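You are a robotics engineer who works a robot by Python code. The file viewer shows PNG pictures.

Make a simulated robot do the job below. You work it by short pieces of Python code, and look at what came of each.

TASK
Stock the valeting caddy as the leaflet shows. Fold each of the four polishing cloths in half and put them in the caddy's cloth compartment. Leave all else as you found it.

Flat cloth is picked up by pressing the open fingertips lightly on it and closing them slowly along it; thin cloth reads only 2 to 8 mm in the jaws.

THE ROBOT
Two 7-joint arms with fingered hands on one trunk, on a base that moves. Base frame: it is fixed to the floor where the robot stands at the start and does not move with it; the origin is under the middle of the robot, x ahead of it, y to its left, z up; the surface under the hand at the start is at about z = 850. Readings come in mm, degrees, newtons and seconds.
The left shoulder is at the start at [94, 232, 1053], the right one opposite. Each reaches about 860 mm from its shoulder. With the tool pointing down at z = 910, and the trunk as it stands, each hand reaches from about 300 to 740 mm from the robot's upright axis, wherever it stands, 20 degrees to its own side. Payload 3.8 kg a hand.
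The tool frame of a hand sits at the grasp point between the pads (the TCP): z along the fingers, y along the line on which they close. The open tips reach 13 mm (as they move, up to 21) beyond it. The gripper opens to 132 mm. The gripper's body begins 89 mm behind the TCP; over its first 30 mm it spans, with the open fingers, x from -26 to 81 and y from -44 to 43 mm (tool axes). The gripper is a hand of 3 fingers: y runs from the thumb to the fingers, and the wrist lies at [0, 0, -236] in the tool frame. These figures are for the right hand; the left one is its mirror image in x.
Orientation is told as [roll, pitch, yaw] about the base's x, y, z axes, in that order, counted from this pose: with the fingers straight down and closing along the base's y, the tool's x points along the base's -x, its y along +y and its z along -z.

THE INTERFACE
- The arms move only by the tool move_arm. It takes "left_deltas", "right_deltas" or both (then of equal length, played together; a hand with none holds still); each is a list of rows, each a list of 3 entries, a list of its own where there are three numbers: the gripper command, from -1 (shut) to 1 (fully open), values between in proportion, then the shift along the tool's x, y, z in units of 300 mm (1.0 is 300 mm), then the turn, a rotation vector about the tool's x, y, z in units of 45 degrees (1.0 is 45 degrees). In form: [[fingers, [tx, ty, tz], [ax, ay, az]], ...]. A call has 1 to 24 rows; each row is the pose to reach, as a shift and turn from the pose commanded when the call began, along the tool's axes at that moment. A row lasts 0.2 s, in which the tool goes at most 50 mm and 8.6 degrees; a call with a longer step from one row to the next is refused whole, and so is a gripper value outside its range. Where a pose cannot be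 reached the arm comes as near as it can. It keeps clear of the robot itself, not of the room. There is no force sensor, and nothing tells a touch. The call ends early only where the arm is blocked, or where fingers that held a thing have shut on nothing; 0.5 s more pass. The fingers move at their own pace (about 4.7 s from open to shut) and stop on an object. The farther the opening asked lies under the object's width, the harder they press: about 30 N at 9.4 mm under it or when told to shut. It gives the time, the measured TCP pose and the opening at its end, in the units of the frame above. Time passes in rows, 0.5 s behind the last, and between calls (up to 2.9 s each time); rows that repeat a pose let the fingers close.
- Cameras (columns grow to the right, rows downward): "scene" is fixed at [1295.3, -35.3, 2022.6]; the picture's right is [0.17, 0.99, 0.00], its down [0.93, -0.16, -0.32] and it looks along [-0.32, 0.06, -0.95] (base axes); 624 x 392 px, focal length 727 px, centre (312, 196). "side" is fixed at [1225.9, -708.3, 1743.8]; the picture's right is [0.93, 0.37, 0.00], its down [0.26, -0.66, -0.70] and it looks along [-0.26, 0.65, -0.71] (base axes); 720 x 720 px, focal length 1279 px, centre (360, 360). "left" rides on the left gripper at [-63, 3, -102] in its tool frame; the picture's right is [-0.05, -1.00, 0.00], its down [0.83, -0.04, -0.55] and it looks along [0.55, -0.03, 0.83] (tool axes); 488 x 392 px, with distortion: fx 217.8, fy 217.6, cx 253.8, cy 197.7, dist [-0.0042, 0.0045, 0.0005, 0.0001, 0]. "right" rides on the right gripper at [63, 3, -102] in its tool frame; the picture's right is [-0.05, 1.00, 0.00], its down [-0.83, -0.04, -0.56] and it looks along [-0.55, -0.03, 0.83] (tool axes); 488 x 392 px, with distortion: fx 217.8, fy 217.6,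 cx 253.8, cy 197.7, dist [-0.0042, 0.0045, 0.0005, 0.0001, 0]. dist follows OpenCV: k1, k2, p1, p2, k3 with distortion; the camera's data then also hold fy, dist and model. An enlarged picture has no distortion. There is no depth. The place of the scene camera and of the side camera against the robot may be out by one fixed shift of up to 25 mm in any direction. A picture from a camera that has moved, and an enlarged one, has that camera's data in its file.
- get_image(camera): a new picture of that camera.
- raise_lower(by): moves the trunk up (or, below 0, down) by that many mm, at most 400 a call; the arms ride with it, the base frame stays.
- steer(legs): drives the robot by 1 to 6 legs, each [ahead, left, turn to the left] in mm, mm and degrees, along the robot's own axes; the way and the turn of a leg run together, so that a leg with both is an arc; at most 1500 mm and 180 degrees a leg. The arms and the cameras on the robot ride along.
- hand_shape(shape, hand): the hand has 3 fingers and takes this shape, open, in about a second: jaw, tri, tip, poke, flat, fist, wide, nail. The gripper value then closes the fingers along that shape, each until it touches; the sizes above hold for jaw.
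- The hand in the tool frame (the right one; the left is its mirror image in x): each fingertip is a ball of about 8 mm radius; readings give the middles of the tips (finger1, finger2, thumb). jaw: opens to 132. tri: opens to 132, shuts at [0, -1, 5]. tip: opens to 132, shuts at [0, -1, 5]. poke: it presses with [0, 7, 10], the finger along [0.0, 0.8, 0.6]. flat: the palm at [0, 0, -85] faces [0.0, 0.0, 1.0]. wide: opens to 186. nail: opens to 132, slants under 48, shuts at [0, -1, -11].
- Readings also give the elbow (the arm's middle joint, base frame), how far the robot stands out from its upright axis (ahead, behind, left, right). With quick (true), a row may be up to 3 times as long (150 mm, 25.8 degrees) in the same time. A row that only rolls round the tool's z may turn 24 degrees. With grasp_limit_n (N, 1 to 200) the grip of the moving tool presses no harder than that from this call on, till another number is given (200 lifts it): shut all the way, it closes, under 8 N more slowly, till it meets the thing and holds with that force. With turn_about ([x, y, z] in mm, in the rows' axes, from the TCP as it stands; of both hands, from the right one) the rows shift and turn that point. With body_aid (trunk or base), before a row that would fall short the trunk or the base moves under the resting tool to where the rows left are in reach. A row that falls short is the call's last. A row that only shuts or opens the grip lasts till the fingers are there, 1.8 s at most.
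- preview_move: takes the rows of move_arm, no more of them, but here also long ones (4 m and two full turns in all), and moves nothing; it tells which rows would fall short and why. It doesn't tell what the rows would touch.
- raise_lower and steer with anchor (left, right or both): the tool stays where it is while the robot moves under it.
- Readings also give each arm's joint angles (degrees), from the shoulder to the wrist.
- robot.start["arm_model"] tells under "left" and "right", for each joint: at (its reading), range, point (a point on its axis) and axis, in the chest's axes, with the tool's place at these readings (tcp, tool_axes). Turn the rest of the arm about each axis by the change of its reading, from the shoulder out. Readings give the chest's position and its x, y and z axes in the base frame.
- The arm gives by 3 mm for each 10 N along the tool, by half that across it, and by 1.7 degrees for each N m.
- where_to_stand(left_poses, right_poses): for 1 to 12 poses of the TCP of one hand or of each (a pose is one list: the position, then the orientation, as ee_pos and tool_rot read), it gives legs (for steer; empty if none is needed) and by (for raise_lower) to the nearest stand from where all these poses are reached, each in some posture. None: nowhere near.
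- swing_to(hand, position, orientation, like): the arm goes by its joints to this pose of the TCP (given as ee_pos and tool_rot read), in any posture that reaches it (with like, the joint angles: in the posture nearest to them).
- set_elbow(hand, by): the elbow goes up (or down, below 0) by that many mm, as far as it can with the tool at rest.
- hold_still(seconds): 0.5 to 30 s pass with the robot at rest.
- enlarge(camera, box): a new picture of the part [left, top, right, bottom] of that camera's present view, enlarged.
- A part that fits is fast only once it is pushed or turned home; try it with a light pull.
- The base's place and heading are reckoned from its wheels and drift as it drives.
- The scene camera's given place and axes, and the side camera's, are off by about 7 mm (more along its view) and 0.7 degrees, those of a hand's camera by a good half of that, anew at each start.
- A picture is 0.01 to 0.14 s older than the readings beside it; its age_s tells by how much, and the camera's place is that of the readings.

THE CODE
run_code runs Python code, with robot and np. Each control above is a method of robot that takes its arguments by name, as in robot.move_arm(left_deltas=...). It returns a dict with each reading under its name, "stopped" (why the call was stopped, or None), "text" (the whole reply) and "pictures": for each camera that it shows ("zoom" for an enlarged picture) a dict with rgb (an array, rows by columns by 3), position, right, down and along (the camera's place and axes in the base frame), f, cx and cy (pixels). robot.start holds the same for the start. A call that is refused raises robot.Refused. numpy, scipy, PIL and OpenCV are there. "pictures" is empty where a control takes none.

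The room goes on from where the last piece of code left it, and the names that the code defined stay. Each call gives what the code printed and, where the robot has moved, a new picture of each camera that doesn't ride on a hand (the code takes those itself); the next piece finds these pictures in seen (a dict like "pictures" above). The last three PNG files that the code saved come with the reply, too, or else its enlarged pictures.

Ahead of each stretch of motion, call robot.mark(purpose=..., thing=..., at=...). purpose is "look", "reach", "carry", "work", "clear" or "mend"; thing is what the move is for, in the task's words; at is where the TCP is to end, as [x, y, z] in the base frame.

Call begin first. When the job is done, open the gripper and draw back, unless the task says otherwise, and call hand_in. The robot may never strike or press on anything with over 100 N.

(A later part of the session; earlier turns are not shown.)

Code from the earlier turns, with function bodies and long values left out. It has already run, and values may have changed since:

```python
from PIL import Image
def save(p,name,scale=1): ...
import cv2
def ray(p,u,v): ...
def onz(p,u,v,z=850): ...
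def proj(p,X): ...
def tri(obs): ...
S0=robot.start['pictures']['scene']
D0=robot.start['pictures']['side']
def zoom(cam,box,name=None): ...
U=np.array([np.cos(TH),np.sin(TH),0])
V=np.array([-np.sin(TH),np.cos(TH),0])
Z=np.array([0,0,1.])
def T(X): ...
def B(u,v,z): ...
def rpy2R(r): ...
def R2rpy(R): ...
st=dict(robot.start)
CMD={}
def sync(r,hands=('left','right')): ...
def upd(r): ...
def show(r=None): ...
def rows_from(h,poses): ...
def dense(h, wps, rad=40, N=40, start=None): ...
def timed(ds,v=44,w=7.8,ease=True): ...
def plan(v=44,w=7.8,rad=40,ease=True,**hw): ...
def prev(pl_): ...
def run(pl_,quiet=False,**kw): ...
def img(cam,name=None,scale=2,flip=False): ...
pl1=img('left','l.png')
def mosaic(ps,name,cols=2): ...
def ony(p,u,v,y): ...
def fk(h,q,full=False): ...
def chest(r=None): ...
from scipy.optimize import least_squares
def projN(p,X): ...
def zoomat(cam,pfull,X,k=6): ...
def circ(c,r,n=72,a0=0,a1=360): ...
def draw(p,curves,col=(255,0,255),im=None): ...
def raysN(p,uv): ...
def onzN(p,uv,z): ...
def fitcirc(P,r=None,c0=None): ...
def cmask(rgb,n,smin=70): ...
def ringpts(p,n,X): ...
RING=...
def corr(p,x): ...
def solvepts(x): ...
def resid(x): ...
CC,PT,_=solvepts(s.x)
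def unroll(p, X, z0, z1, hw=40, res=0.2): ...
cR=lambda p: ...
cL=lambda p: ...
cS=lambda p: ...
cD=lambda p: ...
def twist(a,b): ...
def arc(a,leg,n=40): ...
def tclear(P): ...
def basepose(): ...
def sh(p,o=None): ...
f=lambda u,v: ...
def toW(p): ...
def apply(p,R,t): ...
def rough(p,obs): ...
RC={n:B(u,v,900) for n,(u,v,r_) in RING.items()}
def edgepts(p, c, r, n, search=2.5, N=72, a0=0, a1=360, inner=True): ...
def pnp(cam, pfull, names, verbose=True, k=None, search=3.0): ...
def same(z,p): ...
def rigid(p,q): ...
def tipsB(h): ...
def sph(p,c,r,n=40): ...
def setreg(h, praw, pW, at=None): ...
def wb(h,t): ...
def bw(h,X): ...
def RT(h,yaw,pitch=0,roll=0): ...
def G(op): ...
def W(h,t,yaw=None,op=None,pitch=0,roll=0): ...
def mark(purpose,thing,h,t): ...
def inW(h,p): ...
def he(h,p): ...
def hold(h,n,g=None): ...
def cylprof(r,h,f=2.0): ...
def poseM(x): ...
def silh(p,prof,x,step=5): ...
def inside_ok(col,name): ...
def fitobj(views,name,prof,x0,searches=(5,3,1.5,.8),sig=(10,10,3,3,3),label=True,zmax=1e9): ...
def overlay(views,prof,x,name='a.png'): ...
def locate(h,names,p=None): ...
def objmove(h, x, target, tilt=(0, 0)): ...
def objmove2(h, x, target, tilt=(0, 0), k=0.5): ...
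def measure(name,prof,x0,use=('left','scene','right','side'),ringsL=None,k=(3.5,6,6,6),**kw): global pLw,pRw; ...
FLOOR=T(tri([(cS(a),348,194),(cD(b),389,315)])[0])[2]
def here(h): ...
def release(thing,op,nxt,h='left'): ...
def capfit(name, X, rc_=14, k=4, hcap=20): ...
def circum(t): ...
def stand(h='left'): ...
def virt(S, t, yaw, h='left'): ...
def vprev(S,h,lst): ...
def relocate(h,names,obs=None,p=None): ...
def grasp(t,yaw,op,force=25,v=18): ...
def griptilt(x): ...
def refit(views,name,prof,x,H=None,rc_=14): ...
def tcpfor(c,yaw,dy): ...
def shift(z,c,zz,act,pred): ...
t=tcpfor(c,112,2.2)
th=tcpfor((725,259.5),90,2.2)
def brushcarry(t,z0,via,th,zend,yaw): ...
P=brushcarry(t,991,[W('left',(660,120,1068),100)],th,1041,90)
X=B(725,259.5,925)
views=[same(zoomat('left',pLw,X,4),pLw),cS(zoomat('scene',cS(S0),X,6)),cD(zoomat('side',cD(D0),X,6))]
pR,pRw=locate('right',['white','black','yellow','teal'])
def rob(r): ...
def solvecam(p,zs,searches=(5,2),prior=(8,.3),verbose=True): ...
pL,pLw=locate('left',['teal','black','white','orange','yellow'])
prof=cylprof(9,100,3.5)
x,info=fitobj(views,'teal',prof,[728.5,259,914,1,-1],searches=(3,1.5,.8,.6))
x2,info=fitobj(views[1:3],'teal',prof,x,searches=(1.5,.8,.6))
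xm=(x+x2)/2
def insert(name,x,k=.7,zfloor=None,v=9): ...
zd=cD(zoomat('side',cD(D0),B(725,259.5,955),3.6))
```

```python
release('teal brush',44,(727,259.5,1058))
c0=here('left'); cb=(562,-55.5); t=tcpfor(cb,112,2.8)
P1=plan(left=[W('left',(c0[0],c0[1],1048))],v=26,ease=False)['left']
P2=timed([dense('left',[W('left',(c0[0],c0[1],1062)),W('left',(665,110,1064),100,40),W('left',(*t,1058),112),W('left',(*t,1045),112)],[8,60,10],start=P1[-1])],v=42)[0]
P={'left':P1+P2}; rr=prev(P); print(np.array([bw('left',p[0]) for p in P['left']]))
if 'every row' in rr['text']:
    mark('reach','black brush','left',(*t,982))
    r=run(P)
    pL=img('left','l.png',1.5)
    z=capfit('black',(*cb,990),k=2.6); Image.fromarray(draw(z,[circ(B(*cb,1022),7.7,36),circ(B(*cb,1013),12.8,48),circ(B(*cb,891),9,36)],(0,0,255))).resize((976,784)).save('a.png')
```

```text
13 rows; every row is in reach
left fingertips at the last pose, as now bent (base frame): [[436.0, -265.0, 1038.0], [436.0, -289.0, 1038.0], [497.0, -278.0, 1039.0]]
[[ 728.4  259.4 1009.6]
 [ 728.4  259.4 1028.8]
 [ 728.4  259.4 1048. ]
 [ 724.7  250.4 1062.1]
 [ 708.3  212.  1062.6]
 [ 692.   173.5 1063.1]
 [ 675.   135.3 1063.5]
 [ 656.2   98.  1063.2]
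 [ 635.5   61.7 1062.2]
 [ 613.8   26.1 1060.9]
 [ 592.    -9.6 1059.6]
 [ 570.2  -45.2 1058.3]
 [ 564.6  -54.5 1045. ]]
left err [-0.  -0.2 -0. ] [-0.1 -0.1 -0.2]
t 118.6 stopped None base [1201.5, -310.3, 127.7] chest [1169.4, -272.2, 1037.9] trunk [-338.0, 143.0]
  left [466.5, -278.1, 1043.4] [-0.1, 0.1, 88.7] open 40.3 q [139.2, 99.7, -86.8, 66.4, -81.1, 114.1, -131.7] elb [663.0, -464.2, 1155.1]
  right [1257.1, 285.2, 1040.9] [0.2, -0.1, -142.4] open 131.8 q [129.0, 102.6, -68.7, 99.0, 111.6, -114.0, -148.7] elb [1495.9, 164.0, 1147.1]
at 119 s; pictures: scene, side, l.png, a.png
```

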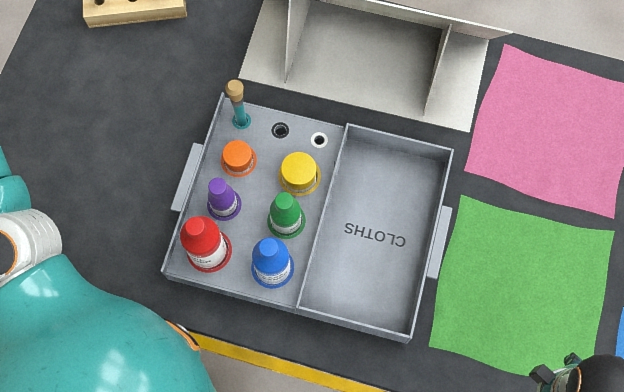

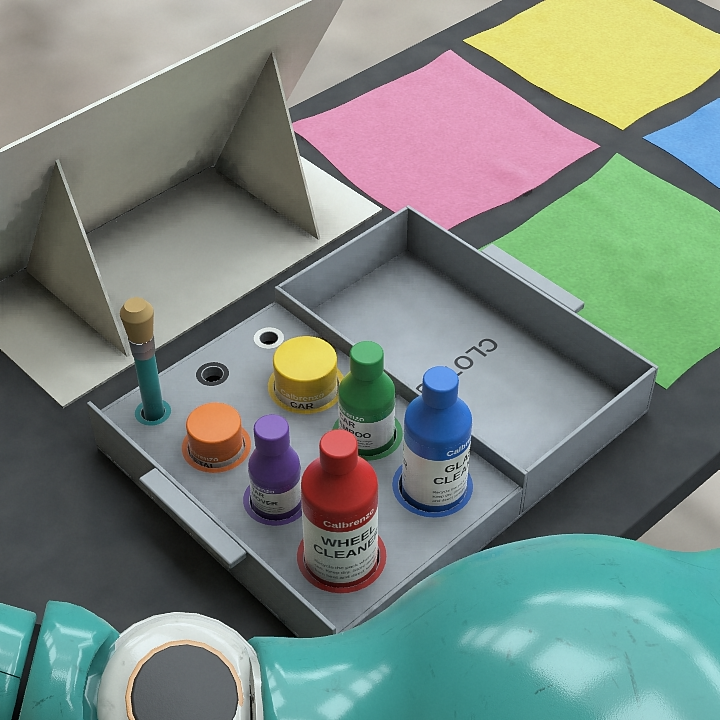

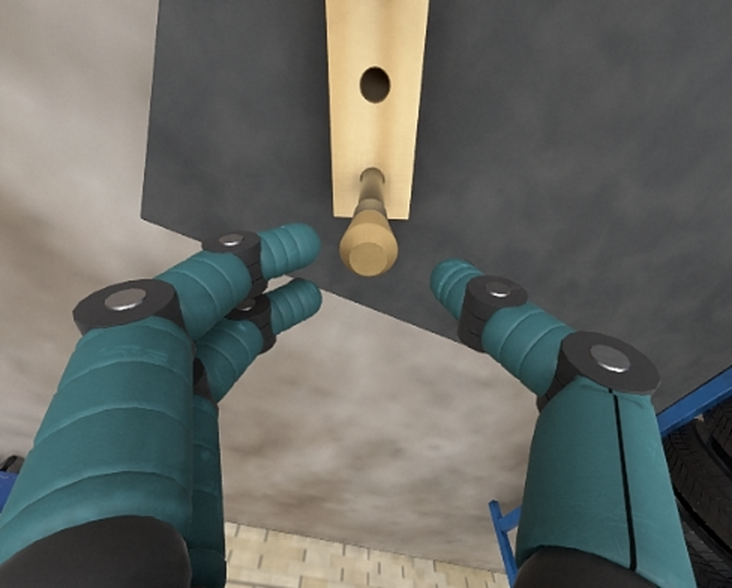

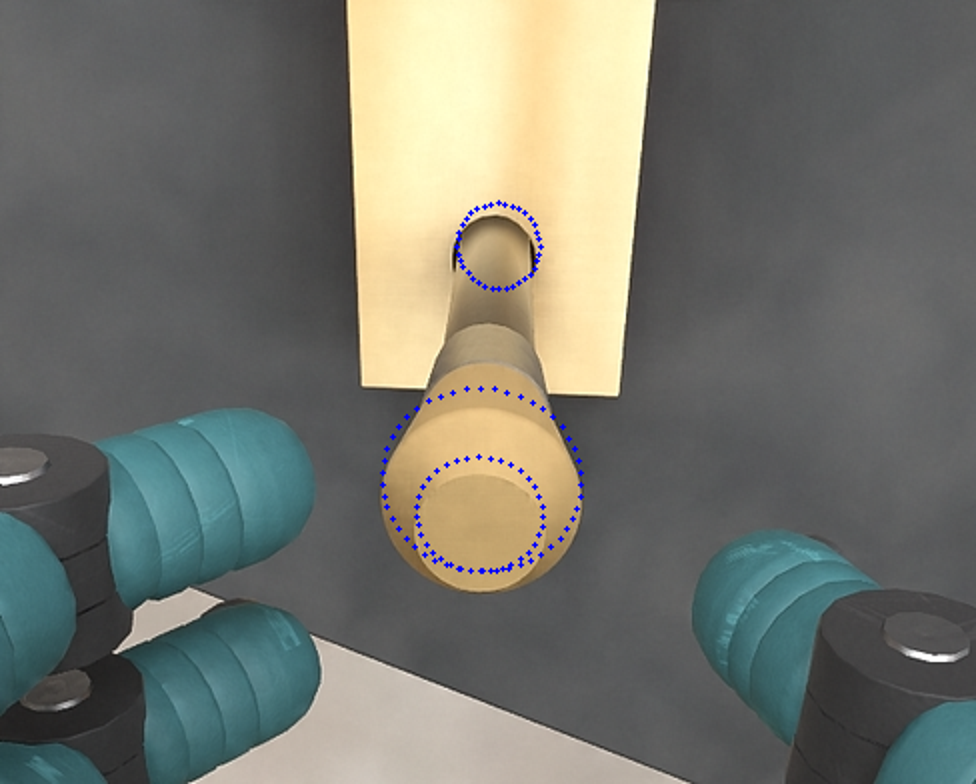

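```python
e1=shift(z,cb,1022,(480,532),(480,514)); e3=shift(z,cb,891,(494,258),(499,246)); print(e1,e3)
c=e1*.7+e3*.3; t=tcpfor(c,112,3.3)
r=run(plan(left=[W('left',(*t,1035),112),W('left',(*t,981.5),112,32)],v=20,rad=4),quiet=True)
r=run({'left':hold('left',1,-1.)},grasp_limit_n=12,quiet=True)
print(r['stopped'],st['left_opening'],st['left_fingertips'],circum(st['left_fingertips']))
th=tcpfor((725,327.5),90,3.0)
P=brushcarry(t,981.5,[W('left',(735,130,1068),102),W('left',(795,262,1070),95),W('left',(775,328,1062),90)],th,1028,90)
pts=np.array([bw('left',p[0]) for p in P['left']]); print(pts); rr=prev(P)
print('to teal',np.linalg.norm(pts[:,:2]-[725,259.5],axis=1).min())
zc=zoomat('left',img('left'),np.array(st['left_ee_pos'])+[0,0,-5],2.6); save(zc,'a.png',1.5)
```

```text
[ 563.   -57.7 1022. ] [562.  -58.3 891. ]
None 10.2 [[-12.1, 13.2, 4.3], [12.2, 12.9, 5.0], [-0.2, -12.4, 3.6]] (array([-0.1,  3.2]), np.float64(15.626181265385645))
[[ 565.8  -56.7  992.5]
 [ 565.8  -56.7 1003.5]
 [ 565.8  -56.7 1014.5]
 [ 565.8  -56.7 1025.5]
 [ 581.4  -39.4 1040.3]
 [ 603.4  -15.1 1044.3]
 [ 625.4    9.2 1048.3]
 [ 647.5   33.4 1052.2]
 [ 669.5   57.7 1056.2]
 [ 691.5   82.  1060.2]
 [ 712.8  106.9 1063.8]
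 [ 731.9  133.7 1066.5]
 [ 748.7  162.  1068.2]
 [ 763.1  191.7 1068.9]
 [ 776.3  221.9 1069.3]
 [ 785.7  253.5 1068.9]
 [ 787.   286.3 1066.9]
 [ 774.7  316.2 1062.4]
 [ 746.3  327.7 1054.7]
 [ 728.   327.5 1033. ]
 [ 728.   327.5 1028. ]]
21 rows; every row is in reach
left fingertips at the last pose, as now bent (base frame): [[759.0, 25.0, 1021.0], [750.0, 3.0, 1021.0], [778.0, 4.0, 1022.0]]
to teal 61.02554485861613
at 122 s; pictures: scene, side, a.png
```

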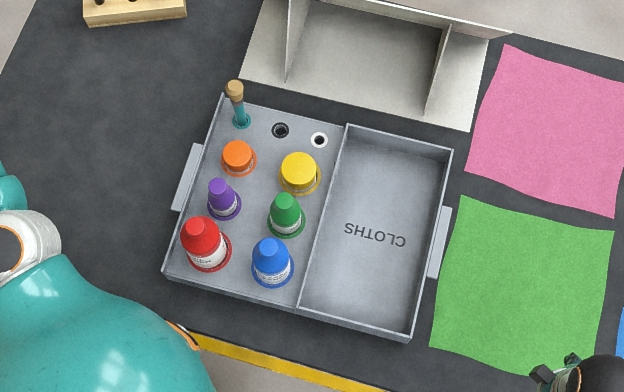

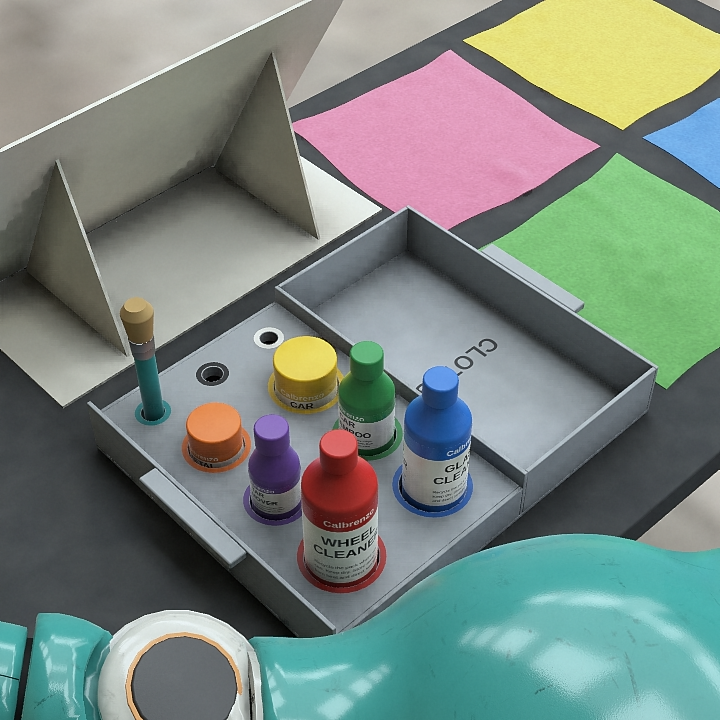

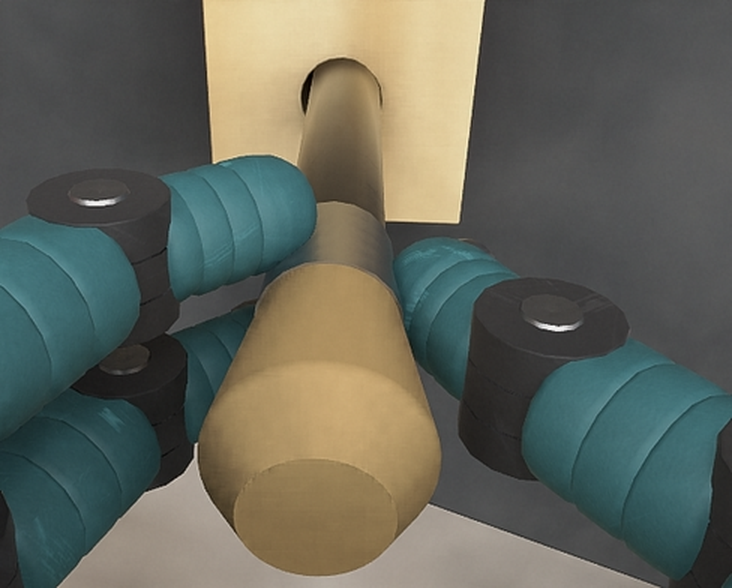

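```python
mark('carry','black brush','left',(*th,982))
r=run(P); print(st['left_fingertips'])
def brushviews(name,rl,rr_):
    global pLw,pRw
    u,v,_=RING[name]; pL,pLw=locate('left',rl); setreg('left',he('left',pL),pLw); X=B(u,v,925)
    views=[same(zoomat('left',pLw,X,4),pLw),cS(zoomat('scene',cS(S0),X,6)),cD(zoomat('side',cD(D0),X,6))]
    pR,pRw=locate('right',rr_); views.append(same(zoomat('right',pRw,X,6),pRw)); return views
views=brushviews('black',['black','white','teal','orange','yellow'],['white','black','yellow','teal'])
prof=cylprof(8,90,3.2); g=bw('left',st['left_ee_pos']); print(g)
x,info=fitobj(views[:3],'black',prof,[g[0]-1,g[1],g[2]-119,0,-1],searches=(3,2,1.5,.8,.6)); print(np.round(x,2).tolist(),info,griptilt(x))
overlay(views,prof,x)
```

```text
left err [-0.7  0.7 -0.3] [-0.1 -0.1 -0.1]
t 126.0 stopped None base [1201.5, -310.3, 127.7] chest [1169.5, -272.2, 1038.0] trunk [-338.0, 143.0]
  left [766.1, 9.9, 1026.1] [-0.1, 0.1, 66.8] open 10.2 q [144.5, 63.9, -86.8, 89.6, -62.9, 99.1, -93.3] elb [690.9, -273.1, 1202.9]
  right [1257.1, 285.1, 1040.7] [0.2, -0.1, -142.3] open 131.8 q [129.0, 102.5, -68.7, 99.1, 111.6, -114.0, -148.7] elb [1495.9, 164.0, 1147.1]
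[[-12.1, 13.2, 4.3], [12.2, 12.9, 5.0], [-0.2, -12.4, 3.6]]
cam fix [0.15, 1.0, -0.31, -0.29, -0.06, -0.14] {'black': 56, 'orange': 35, 'yellow': 44}
cam fix [-0.75, 0.14, -2.32, -0.02, -0.11, -0.03] {'white': 22, 'black': 14, 'yellow': 17, 'teal': 15}
[ 726.6  328.8 1027.4]
[724.39, 331.17, 906.57, 1.82, 0.57] [(68, 0.13), (48, 0.27), (198, 0.16)] [ 1.1 -0. ]
at 126 s; pictures: scene, side, a.png
```

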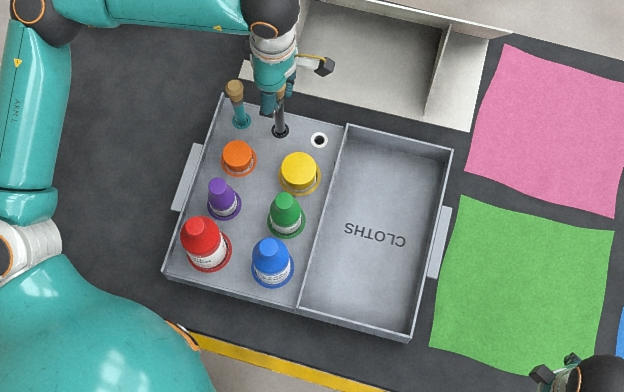

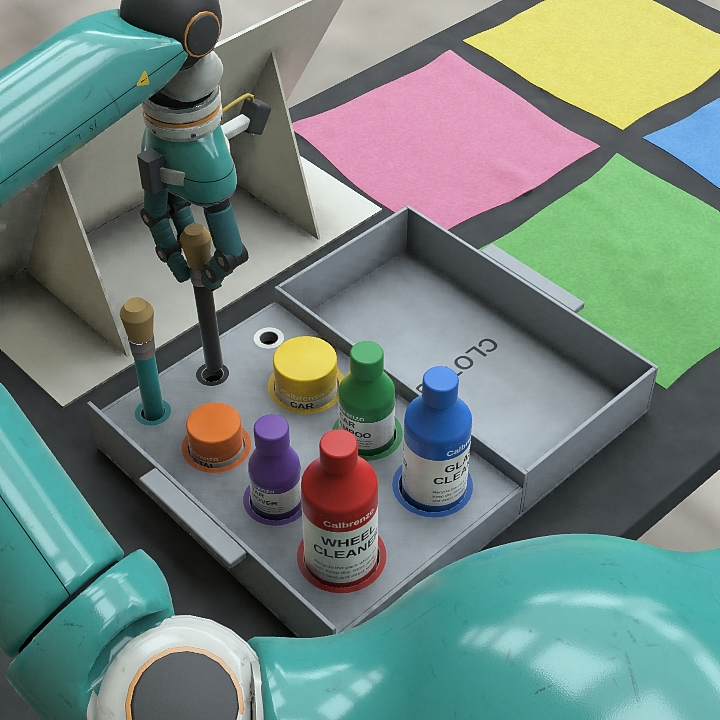

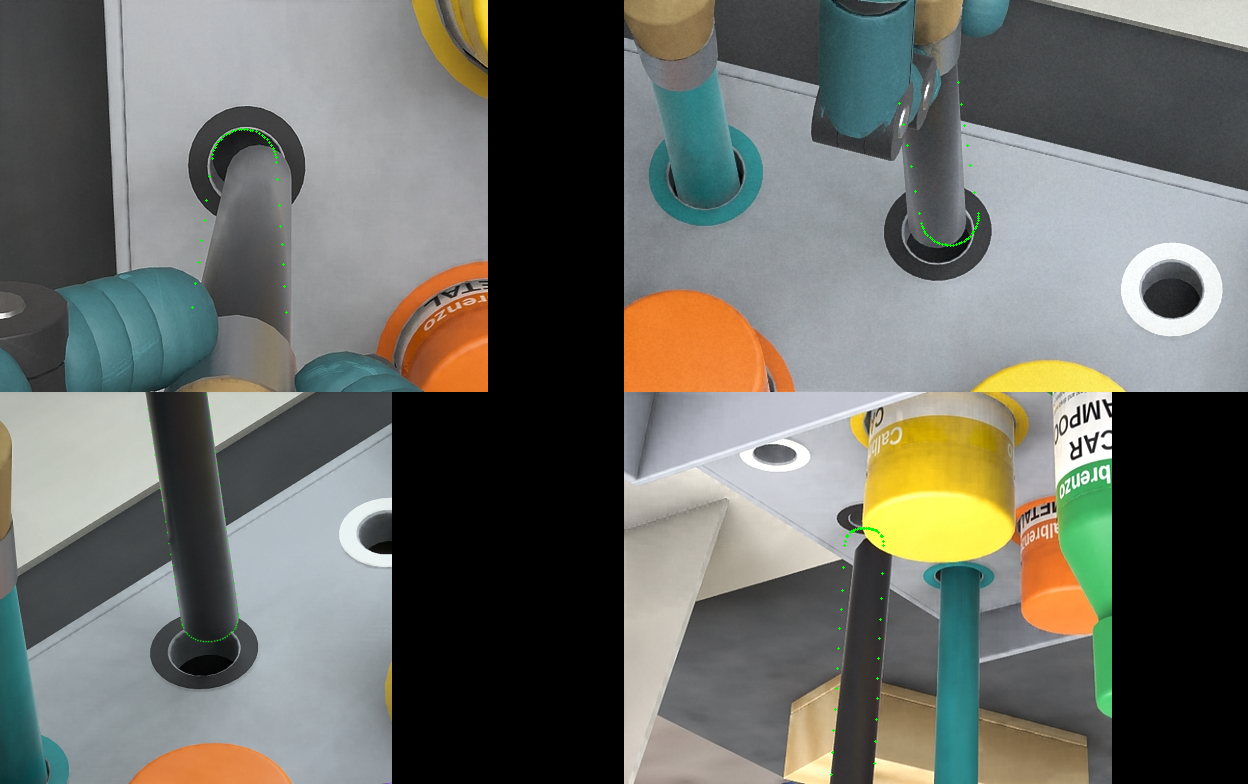

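```python
_ins=inside_ok
def inside_ok(col,name):
    if name=='black' or name=='white': return np.ones(len(col),bool)
    return _ins(col,name)
X,e=tri([(views[0],259,177),(views[1],311,219),(views[2],387,413)]); X=T(X); print(X,e)
x0=np.r_[X[0],X[1],X[2]-3.2,0,0]; x0[3:]=griptilt(x0)
x,info=fitobj(views,'black',prof,x0,searches=(1.0,.7,.5)); print(np.round(x,2).tolist(),info,griptilt(x))
x2,info=fitobj(views[1:3],'black',prof,x,searches=(.7,.5)); print(np.round(x2,2).tolist(),info)
overlay(views,prof,x)
```

```text
[728.1 328.6 914.7] [0.6, 0.7, 0.2]
[728.23, 328.61, 911.09, 0.11, -2.05] [(109, 0.11), (114, 0.06), (218, 0.05), (120, 0.3)] [-0.1 -2. ]
[728.16, 328.63, 911.02, 0.15, -1.97] [(114, 0.07), (215, 0.04)]
at 126 s; pictures: a.png
```

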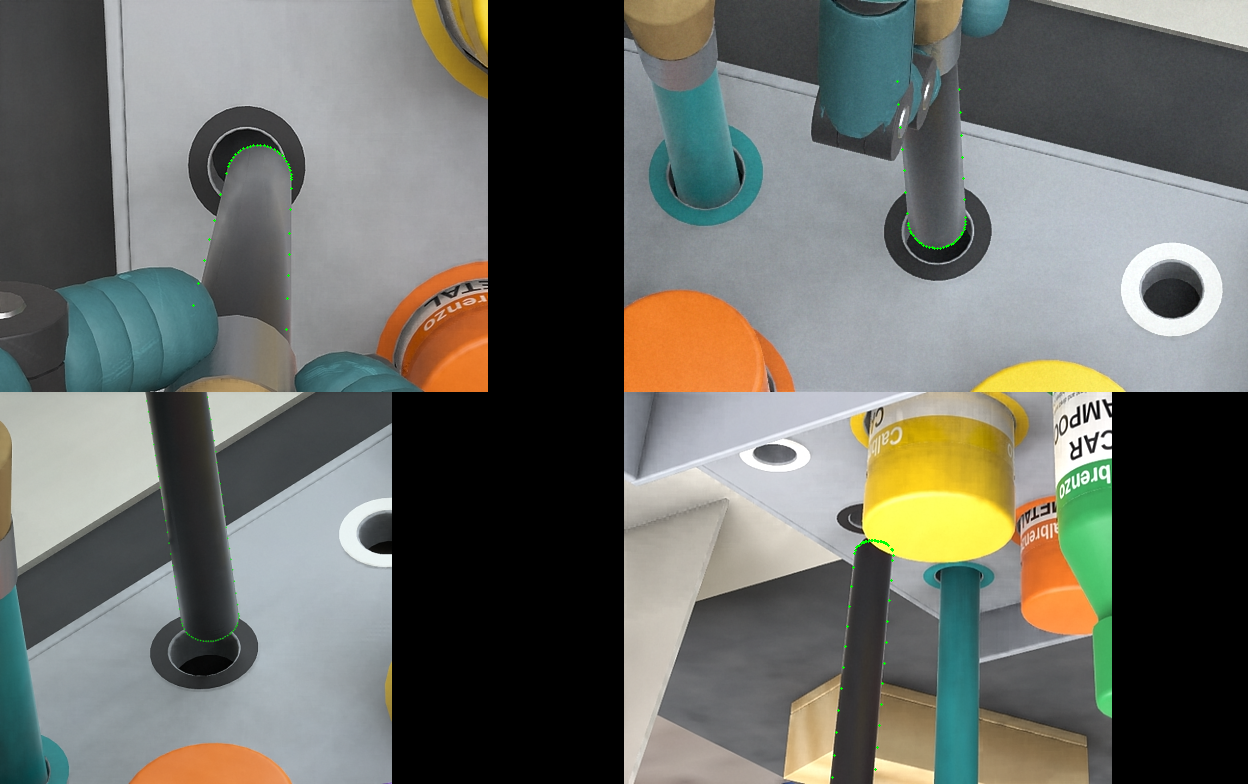

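```python
r=insert('black',(x+x2)/2)
zd=cD(zoomat('side',cD(D0),B(725,327.5,955),3.6)); Image.fromarray(draw(zd,[circ(B(725,327.5,FLOOR+160),7.7),circ(RC['black'],15)])).save('a.png')
```

```text
left err [-0.4  0.2  1. ] [-0.1 -0.3 -0.2]
t 128.1 stopped None base [1201.5, -310.3, 127.7] chest [1169.5, -272.3, 1038.1] trunk [-338.0, 143.0]
  left [766.7, 8.5, 978.5] [1.7, 0.1, 66.7] open 8.7 q [140.4, 65.4, -87.6, 96.7, -67.3, 93.5, -90.1] elb [681.0, -277.0, 1184.9]
  right [1257.0, 285.1, 1040.9] [0.2, -0.1, -142.4] open 131.8 q [129.0, 102.5, -68.7, 99.1, 111.6, -114.0, -148.7] elb [1495.9, 164.0, 1147.1]
at 128 s; pictures: scene, side, a.png
```

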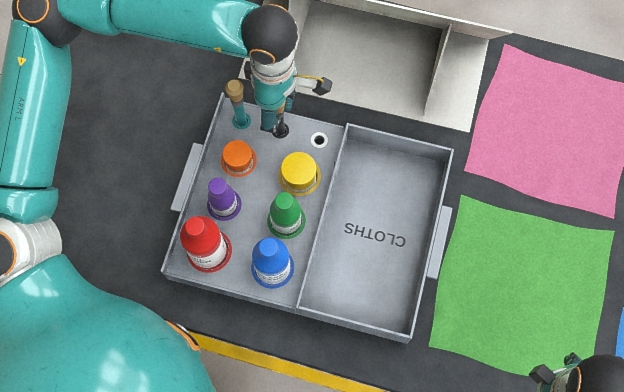

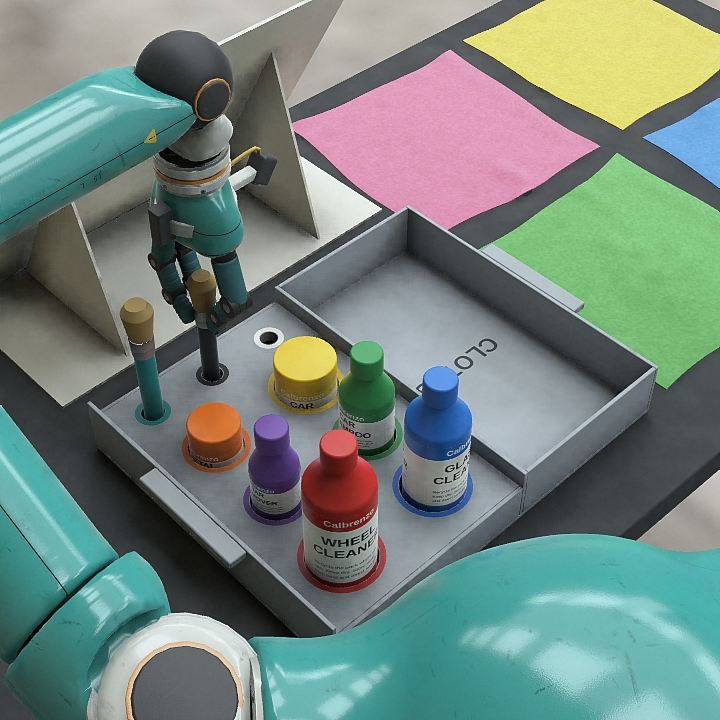

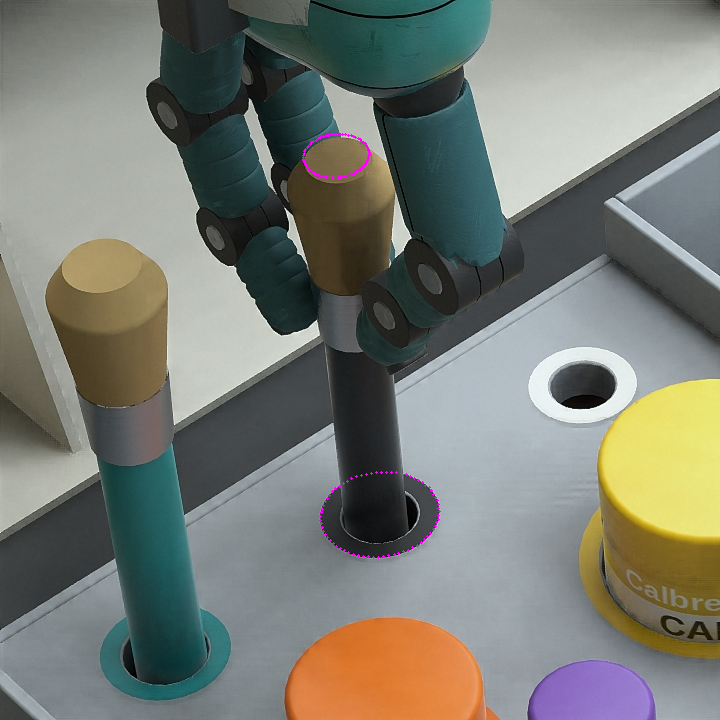

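```python
release('black brush',42,(728,327.5,1060))
c0=here('left'); cw=(516.5,52.8); t=tcpfor(cw,112,3.6)
P1=plan(left=[W('left',(c0[0],c0[1],1046))],v=26,ease=False)['left']
P2=timed([dense('left',[W('left',(c0[0],c0[1],1064),90),W('left',(690,150,1064),98,38),W('left',(*t,1048),112),W('left',(*t,1035),112)],[8,70,10],start=P1[-1])],v=42)[0]
P={'left':P1+P2}; rr=prev(P); print(np.array([bw('left',p[0]) for p in P['left']]))
if 'every row' in rr['text']:
    mark('reach','white brush','left',(*t,971))
    r=run(P)
    pL=img('left','l.png',1.5)
    z=capfit('white',(*cw,980),k=2.6); Image.fromarray(draw(z,[circ(B(*cw,1012),6.8,36),circ(B(*cw,1003),11.6,48),circ(B(*cw,891),8,36)],(0,0,255))).resize((976,784)).save('a.png')
```

```text
14 rows; every row is in reach
left fingertips at the last pose, as now bent (base frame): [[439.0, -150.0, 1028.0], [439.0, -174.0, 1028.0], [498.0, -163.0, 1029.0]]
[[ 728.2  327.7 1001.2]
 [ 728.2  327.7 1023.6]
 [ 728.2  327.7 1046. ]
 [ 727.2  323.  1063.6]
 [ 718.9  284.4 1064. ]
 [ 710.6  245.8 1064. ]
 [ 701.9  207.3 1064. ]
 [ 686.7  171.1 1063.2]
 [ 662.4  140.2 1061.3]
 [ 630.9  116.7 1058.4]
 [ 596.6   97.4 1055.2]
 [ 562.3   78.1 1052. ]
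 [ 528.1   58.8 1048.7]
 [ 519.8   54.1 1035. ]]
left err [-0.5  0.2 -0.4] [-0.  -0.1 -0.1]
t 132.8 stopped None base [1201.5, -310.4, 127.7] chest [1169.4, -272.2, 1037.6] trunk [-338.0, 143.0]
  left [468.0, -162.0, 1033.3] [-0.1, 0.0, 88.9] open 38.4 q [138.2, 82.9, -90.5, 54.5, -77.7, 108.8, -127.2] elb [656.1, -371.1, 1168.0]
  right [1257.0, 285.1, 1040.9] [0.2, -0.1, -142.4] open 131.8 q [129.1, 102.5, -68.7, 99.0, 111.6, -114.1, -148.7] elb [1495.9, 164.0, 1147.1]
at 133 s; pictures: scene, side, l.png, a.png
```

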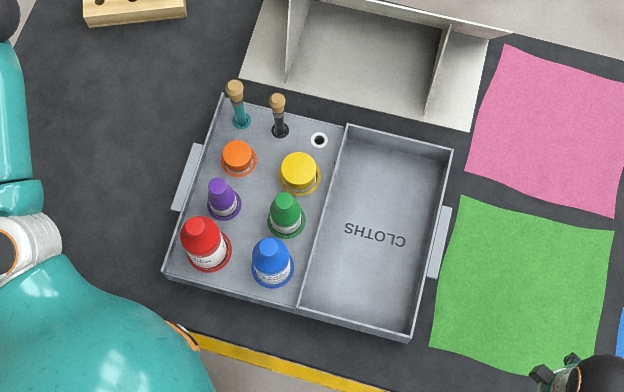

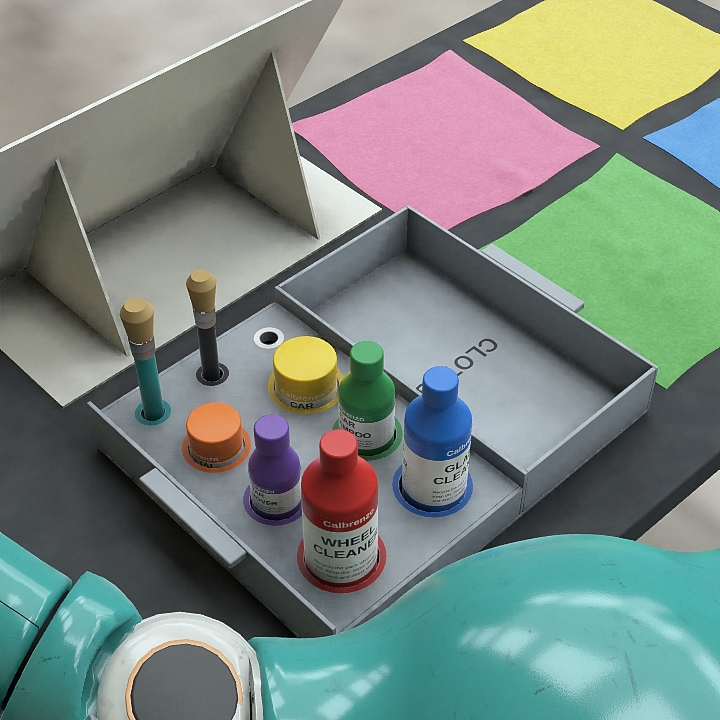

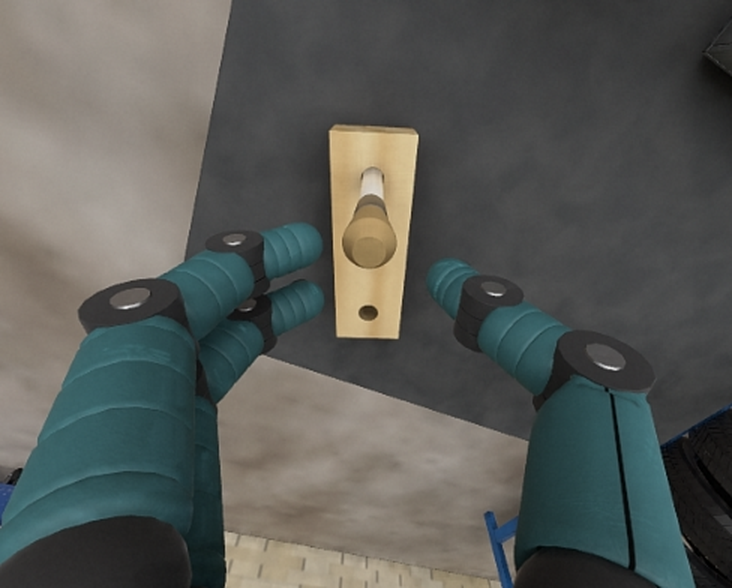

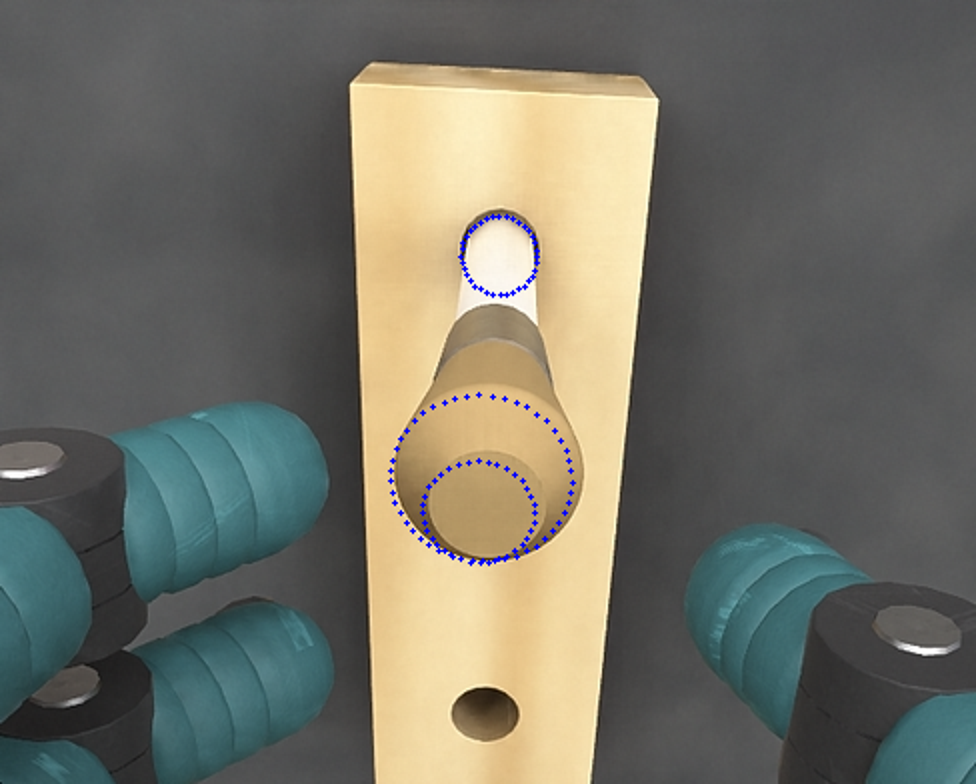

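```python
e1=shift(z,cw,1012,(486,505),(480,511)); e3=shift(z,cw,891,(500,251),(500,256)); print(e1,e3)
c=e1*.7+e3*.3; t=tcpfor(c,112,4.4)
r=run(plan(left=[W('left',(*t,1025),112),W('left',(*t,971.5),112,30)],v=20,rad=4),quiet=True)
r=run({'left':hold('left',1,-1.)},grasp_limit_n=9,quiet=True)
print(r['stopped'],st['left_opening'],st['left_fingertips'],circum(st['left_fingertips']))
th=tcpfor((725,395.5),90,3.0)
P=brushcarry(t,971.5,[W('left',(730,150,1066),102),W('left',(795,262,1068),95),W('left',(790,392,1064),90)],th,1019,90)
pts=np.array([bw('left',p[0]) for p in P['left']]); print(pts); rr=prev(P)
print('to teal',np.linalg.norm(pts[:,:2]-[725,259.5],axis=1).min(),'to black',np.linalg.norm(pts[:,:2]-[725,327.5],axis=1).min())
zc=zoomat('left',img('left'),np.array(st['left_ee_pos'])+[0,0,-5],2.6); save(zc,'a.png',1.5)
```

```text
[ 516.8   53.8 1012. ] [516.1  53.7 891. ]
None 7.4 [[-12.1, 11.8, 5.8], [12.1, 11.5, 4.7], [0.4, -11.5, 3.8]] (array([-0.1,  3.2]), np.float64(14.741060668990805))
[[ 520.7   55.5  982.5]
 [ 520.7   55.5  993.5]
 [ 520.7   55.5 1004.5]
 [ 520.7   55.5 1015.5]
 [ 541.7   64.9 1031.4]
 [ 571.4   78.3 1036.8]
 [ 601.    91.8 1042.3]
 [ 630.7  105.2 1047.7]
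 [ 660.4  118.6 1053.2]
 [ 689.8  132.5 1058.5]
 [ 716.9  150.8 1062.8]
 [ 740.4  173.8 1065.6]
 [ 759.4  200.7 1066.9]
 [ 775.   229.8 1067.3]
 [ 786.1  260.8 1067.3]
 [ 791.9  293.3 1066.9]
 [ 792.5  326.3 1066. ]
 [ 789.2  359.  1064.3]
 [ 774.9  387.5 1058.5]
 [ 745.3  394.5 1047.4]
 [ 728.   395.5 1024. ]
 [ 728.   395.5 1019. ]]
22 rows; every row is in reach
left fingertips at the last pose, as now bent (base frame): [[787.0, 87.0, 1013.0], [777.0, 64.0, 1013.0], [804.0, 66.0, 1014.0]]
to teal 58.16702244048602 to black 67.53965858035306
at 136 s; pictures: scene, side, a.png
```

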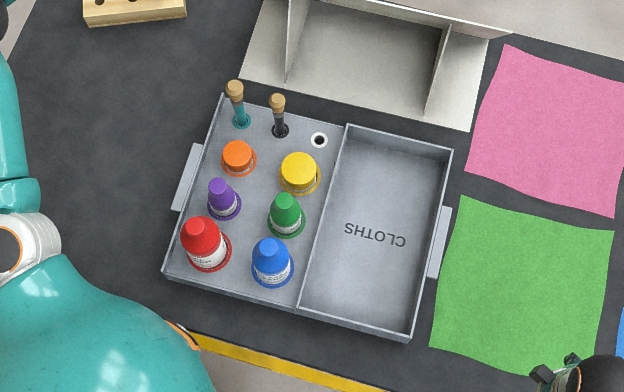

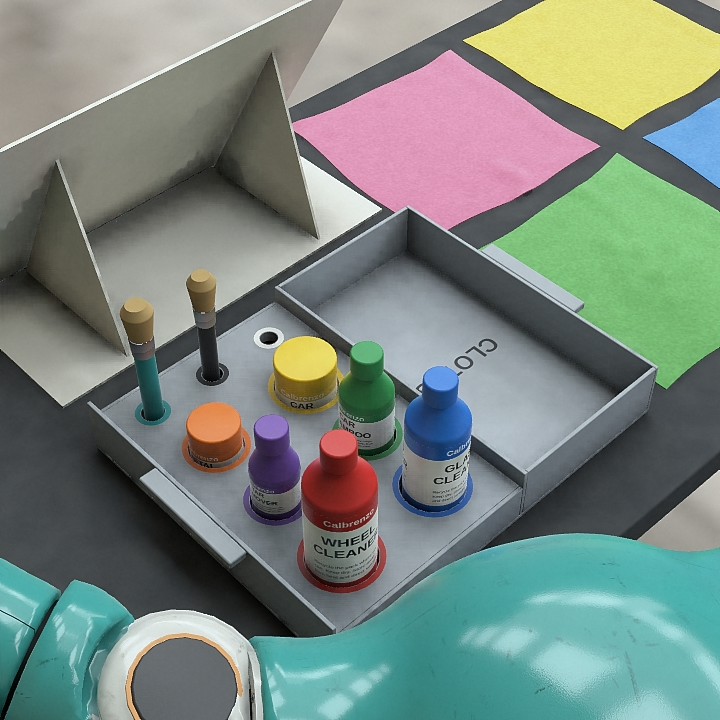

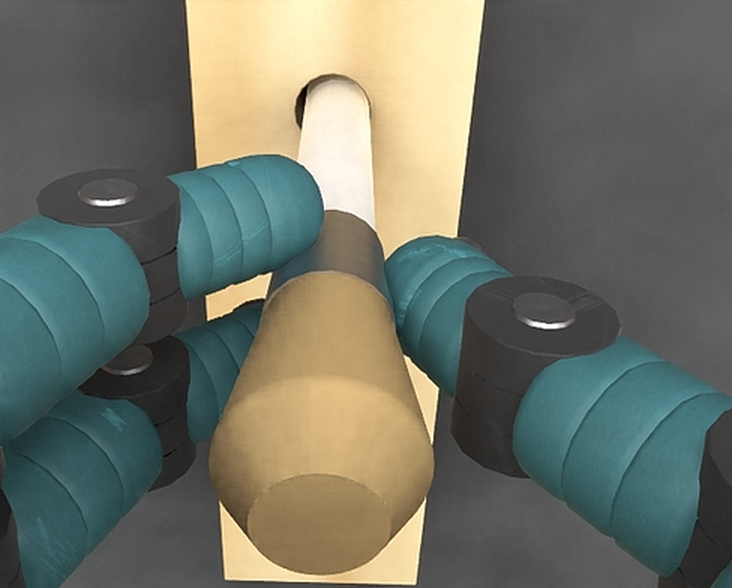

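```python
mark('carry','white brush','left',(*th,972))
r=run(P); print(st['left_fingertips'])
views=brushviews('white',['black','white','teal','orange','yellow'],['white','black','yellow','teal'])
prof=cylprof(7,80,2.9); g=bw('left',st['left_ee_pos']); print(g)
overlay(views,prof,[g[0]+.5,g[1],g[2]-107,0,-2])
```

```text
left err [-0.3  0.3 -0.1] [-0.2 -0.  -0.1]
t 140.8 stopped None base [1201.5, -310.4, 127.7] chest [1169.2, -272.4, 1037.2] trunk [-338.0, 143.0]
  left [793.1, 71.1, 1017.6] [-0.1, 0.2, 66.9] open 7.8 q [144.0, 52.1, -87.6, 77.5, -63.9, 98.2, -94.0] elb [721.9, -212.9, 1200.0]
  right [1256.9, 285.1, 1041.0] [0.2, -0.1, -142.4] open 131.8 q [129.2, 102.5, -68.6, 98.9, 111.6, -114.2, -148.7] elb [1495.8, 164.0, 1146.0]
[[-12.1, 11.8, 5.8], [12.1, 11.5, 4.7], [0.4, -11.5, 3.8]]
cam fix [-0.48, -1.16, -0.11, 0.01, -0.12, -0.04] {'white': 44, 'orange': 10, 'yellow': 40}
cam fix [-0.95, -0.28, -2.43, 0.01, -0.09, -0.02] {'black': 13, 'yellow': 17, 'teal': 13}
[ 727.6  394.4 1018.8]
at 141 s; pictures: scene, side, a.png
```

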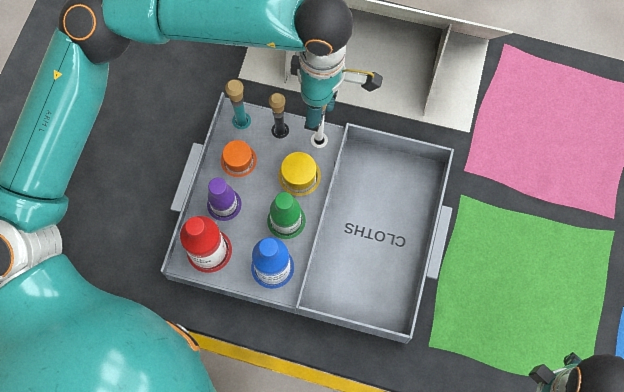

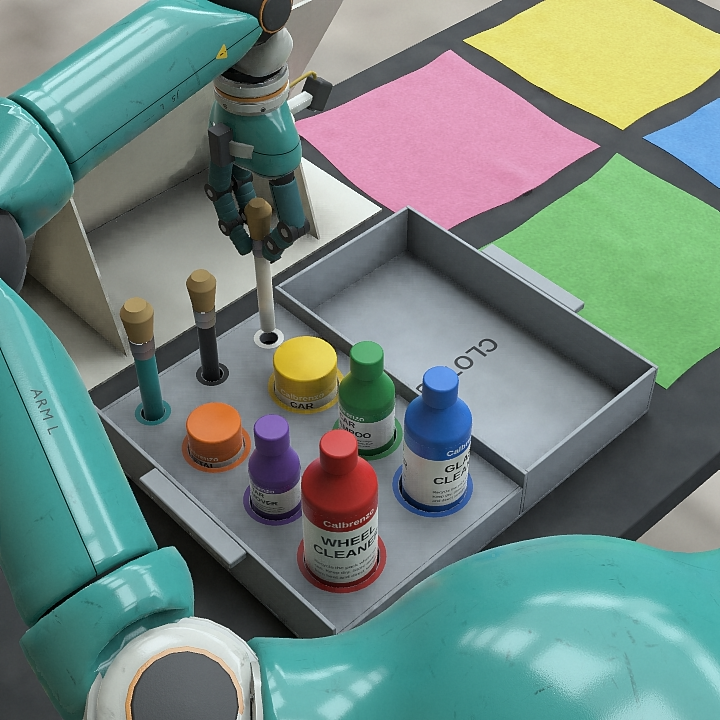

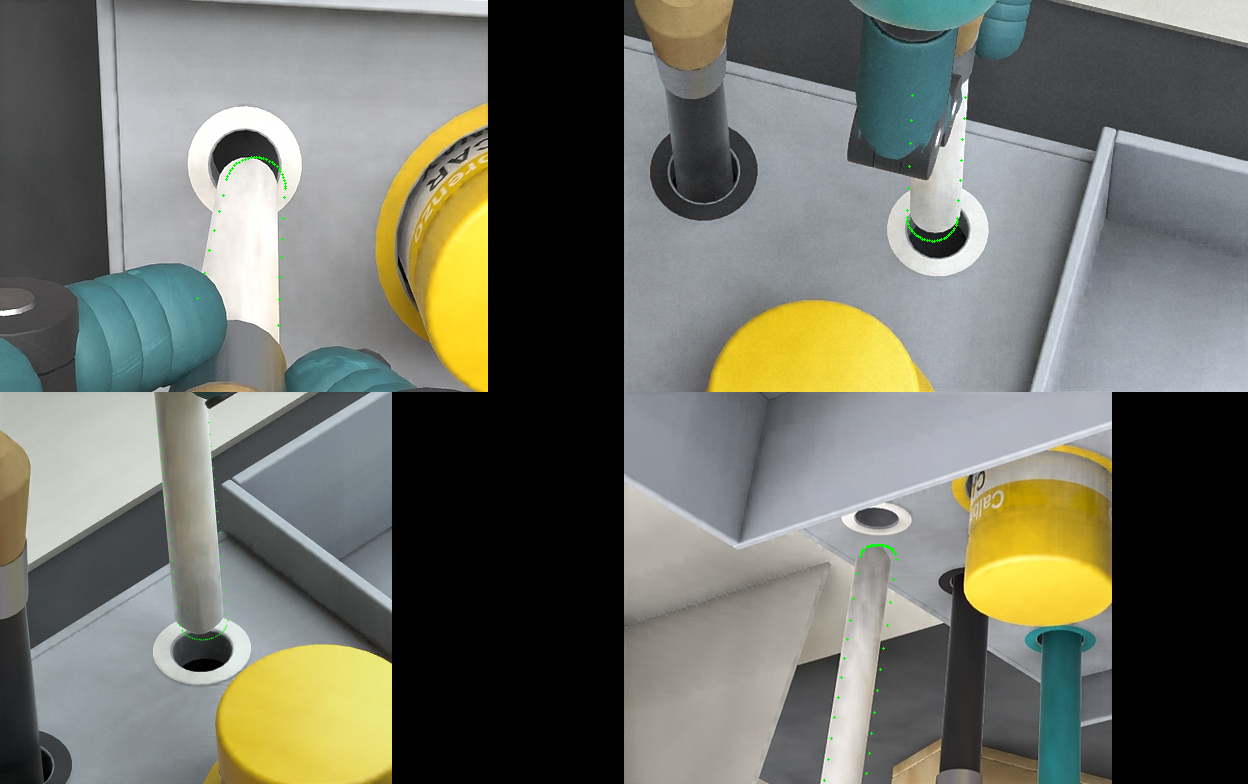

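```python
X,e=tri([(views[0],247,186),(views[1],311,208),(views[2],198*720/392,(612-392)*720/392)]); X=T(X); print(X,e)
x0=np.r_[X[0],X[1],X[2]-2.9,0,0]; x0[3:]=griptilt(x0)
x,info=fitobj(views,'white',prof,x0,searches=(1.0,.7,.5)); print(np.round(x,2).tolist(),info,griptilt(x))
x2,info=fitobj(views[1:3],'white',prof,x,searches=(.7,.5)); print(np.round(x2,2).tolist(),info)
overlay(views,prof,x)
```

```text
[725.8 394.7 916. ] [0.4, 0.2, 0.2]
[726.0, 394.62, 912.83, -0.39, -1.22] [(88, 0.1), (93, 0.09), (210, 0.05), (132, 0.1)] [ 0.1 -0.4]
[725.92, 394.64, 912.69, -0.14, -0.84] [(90, 0.07), (210, 0.05)]
at 141 s; pictures: a.png
```

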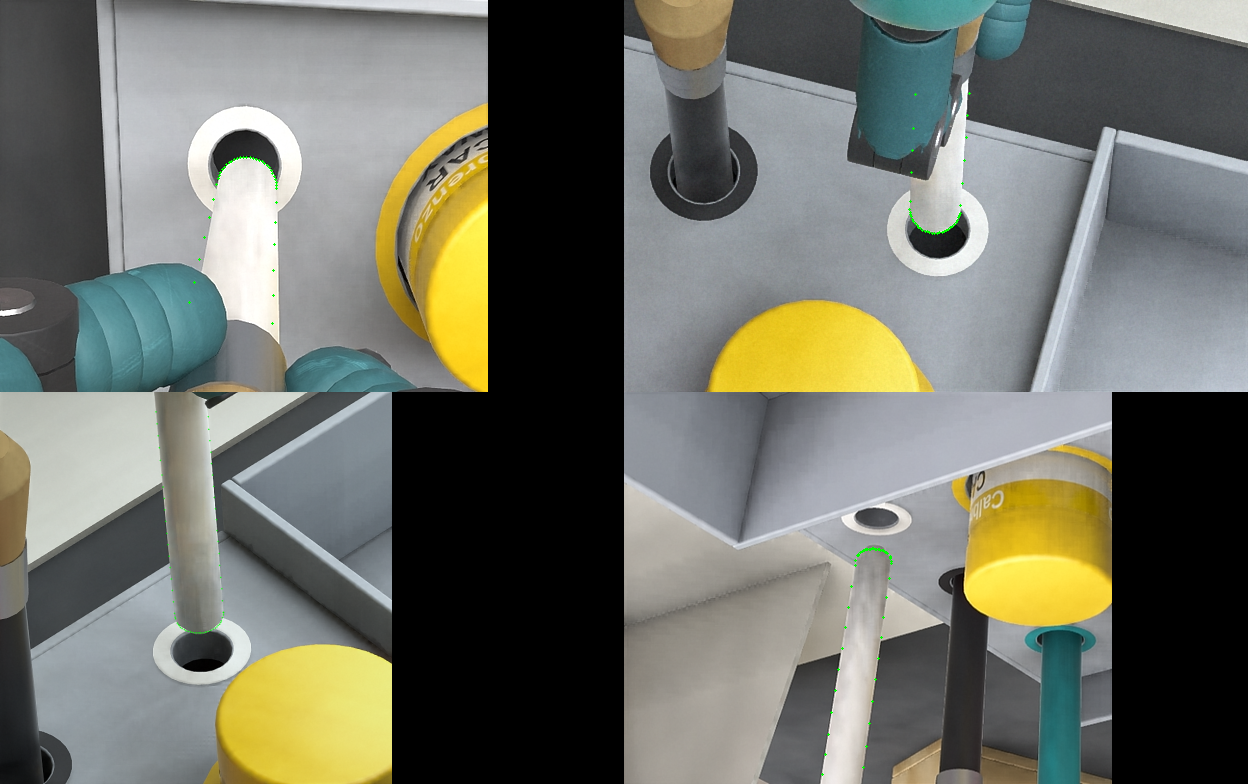

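```python
r=insert('white',(x+x2)/2)
zd=cD(zoomat('side',cD(D0),B(725,395.5,955),3.6)); Image.fromarray(draw(zd,[circ(B(725,395.5,FLOOR+150),6.8),circ(RC['white'],14)])).save('a.png')
def topview(p,u0,u1,v0,v1,z=860,res=1.):
    # picture laid on the table plane, as the robot sees it from the far side: right = +v, down = +u
    uu,vv=np.meshgrid(np.arange(u0,u1,res),np.arange(v0,v1,res),indexing='ij')
    P_=uu.reshape(-1,1)*U+vv.reshape(-1,1)*V+z*Z; uv=projN(p,P_).astype(np.float32)-.5
    uv[(P_-p['position'])@p['along']<=0]=-10
    return cv2.remap(p['rgb'],uv[:,0].reshape(uu.shape),uv[:,1].reshape(uu.shape),cv2.INTER_LINEAR)
def grid(im,u0,v0,res=1.,step=100):
    im=np.ascontiguousarray(im)
    for k in range(int(np.ceil(u0/step))*step,int(u0+im.shape[0]*res),step):
        y=int((k-u0)/res); im[y,::4]=255; cv2.putText(im,str(k),(2,y-2),0,.4,(255,255,255),1)
    for k in range(int(np.ceil(v0/step))*step,int(v0+im.shape[1]*res),step):
        x_=int((k-v0)/res); im[::4,x_]=255; cv2.putText(im,str(k),(x_+2,12),0,.4,(255,255,255),1)
    return im
pR=img('right')
mosaic([grid(topview(p,380,1100,600,1300),380,600) for p in (cS(S0),cD(D0))],'b.png')
mosaic([grid(topview(p,380,1100,600,1300),380,600) for p in (same(pR,pRw),corr(pl1,CC['left']))],'c.png')
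```

```text
left err [-0.   0.3  0.7] [ 0.3 -0.1 -0.1]
t 142.7 stopped None base [1201.5, -310.3, 127.7] chest [1169.2, -272.3, 1037.2] trunk [-338.0, 143.0]
  left [794.3, 71.2, 967.9] [1.0, -0.5, 66.9] open 7.8 q [139.8, 53.7, -88.2, 84.7, -67.6, 92.0, -90.6] elb [708.0, -217.1, 1180.1]
  right [1257.0, 285.1, 1040.9] [0.2, -0.1, -142.4] open 131.8 q [129.2, 102.5, -68.6, 99.0, 111.6, -114.2, -148.7] elb [1495.8, 164.0, 1146.0]
at 143 s; pictures: scene, side, a.png, b.png, c.png
```

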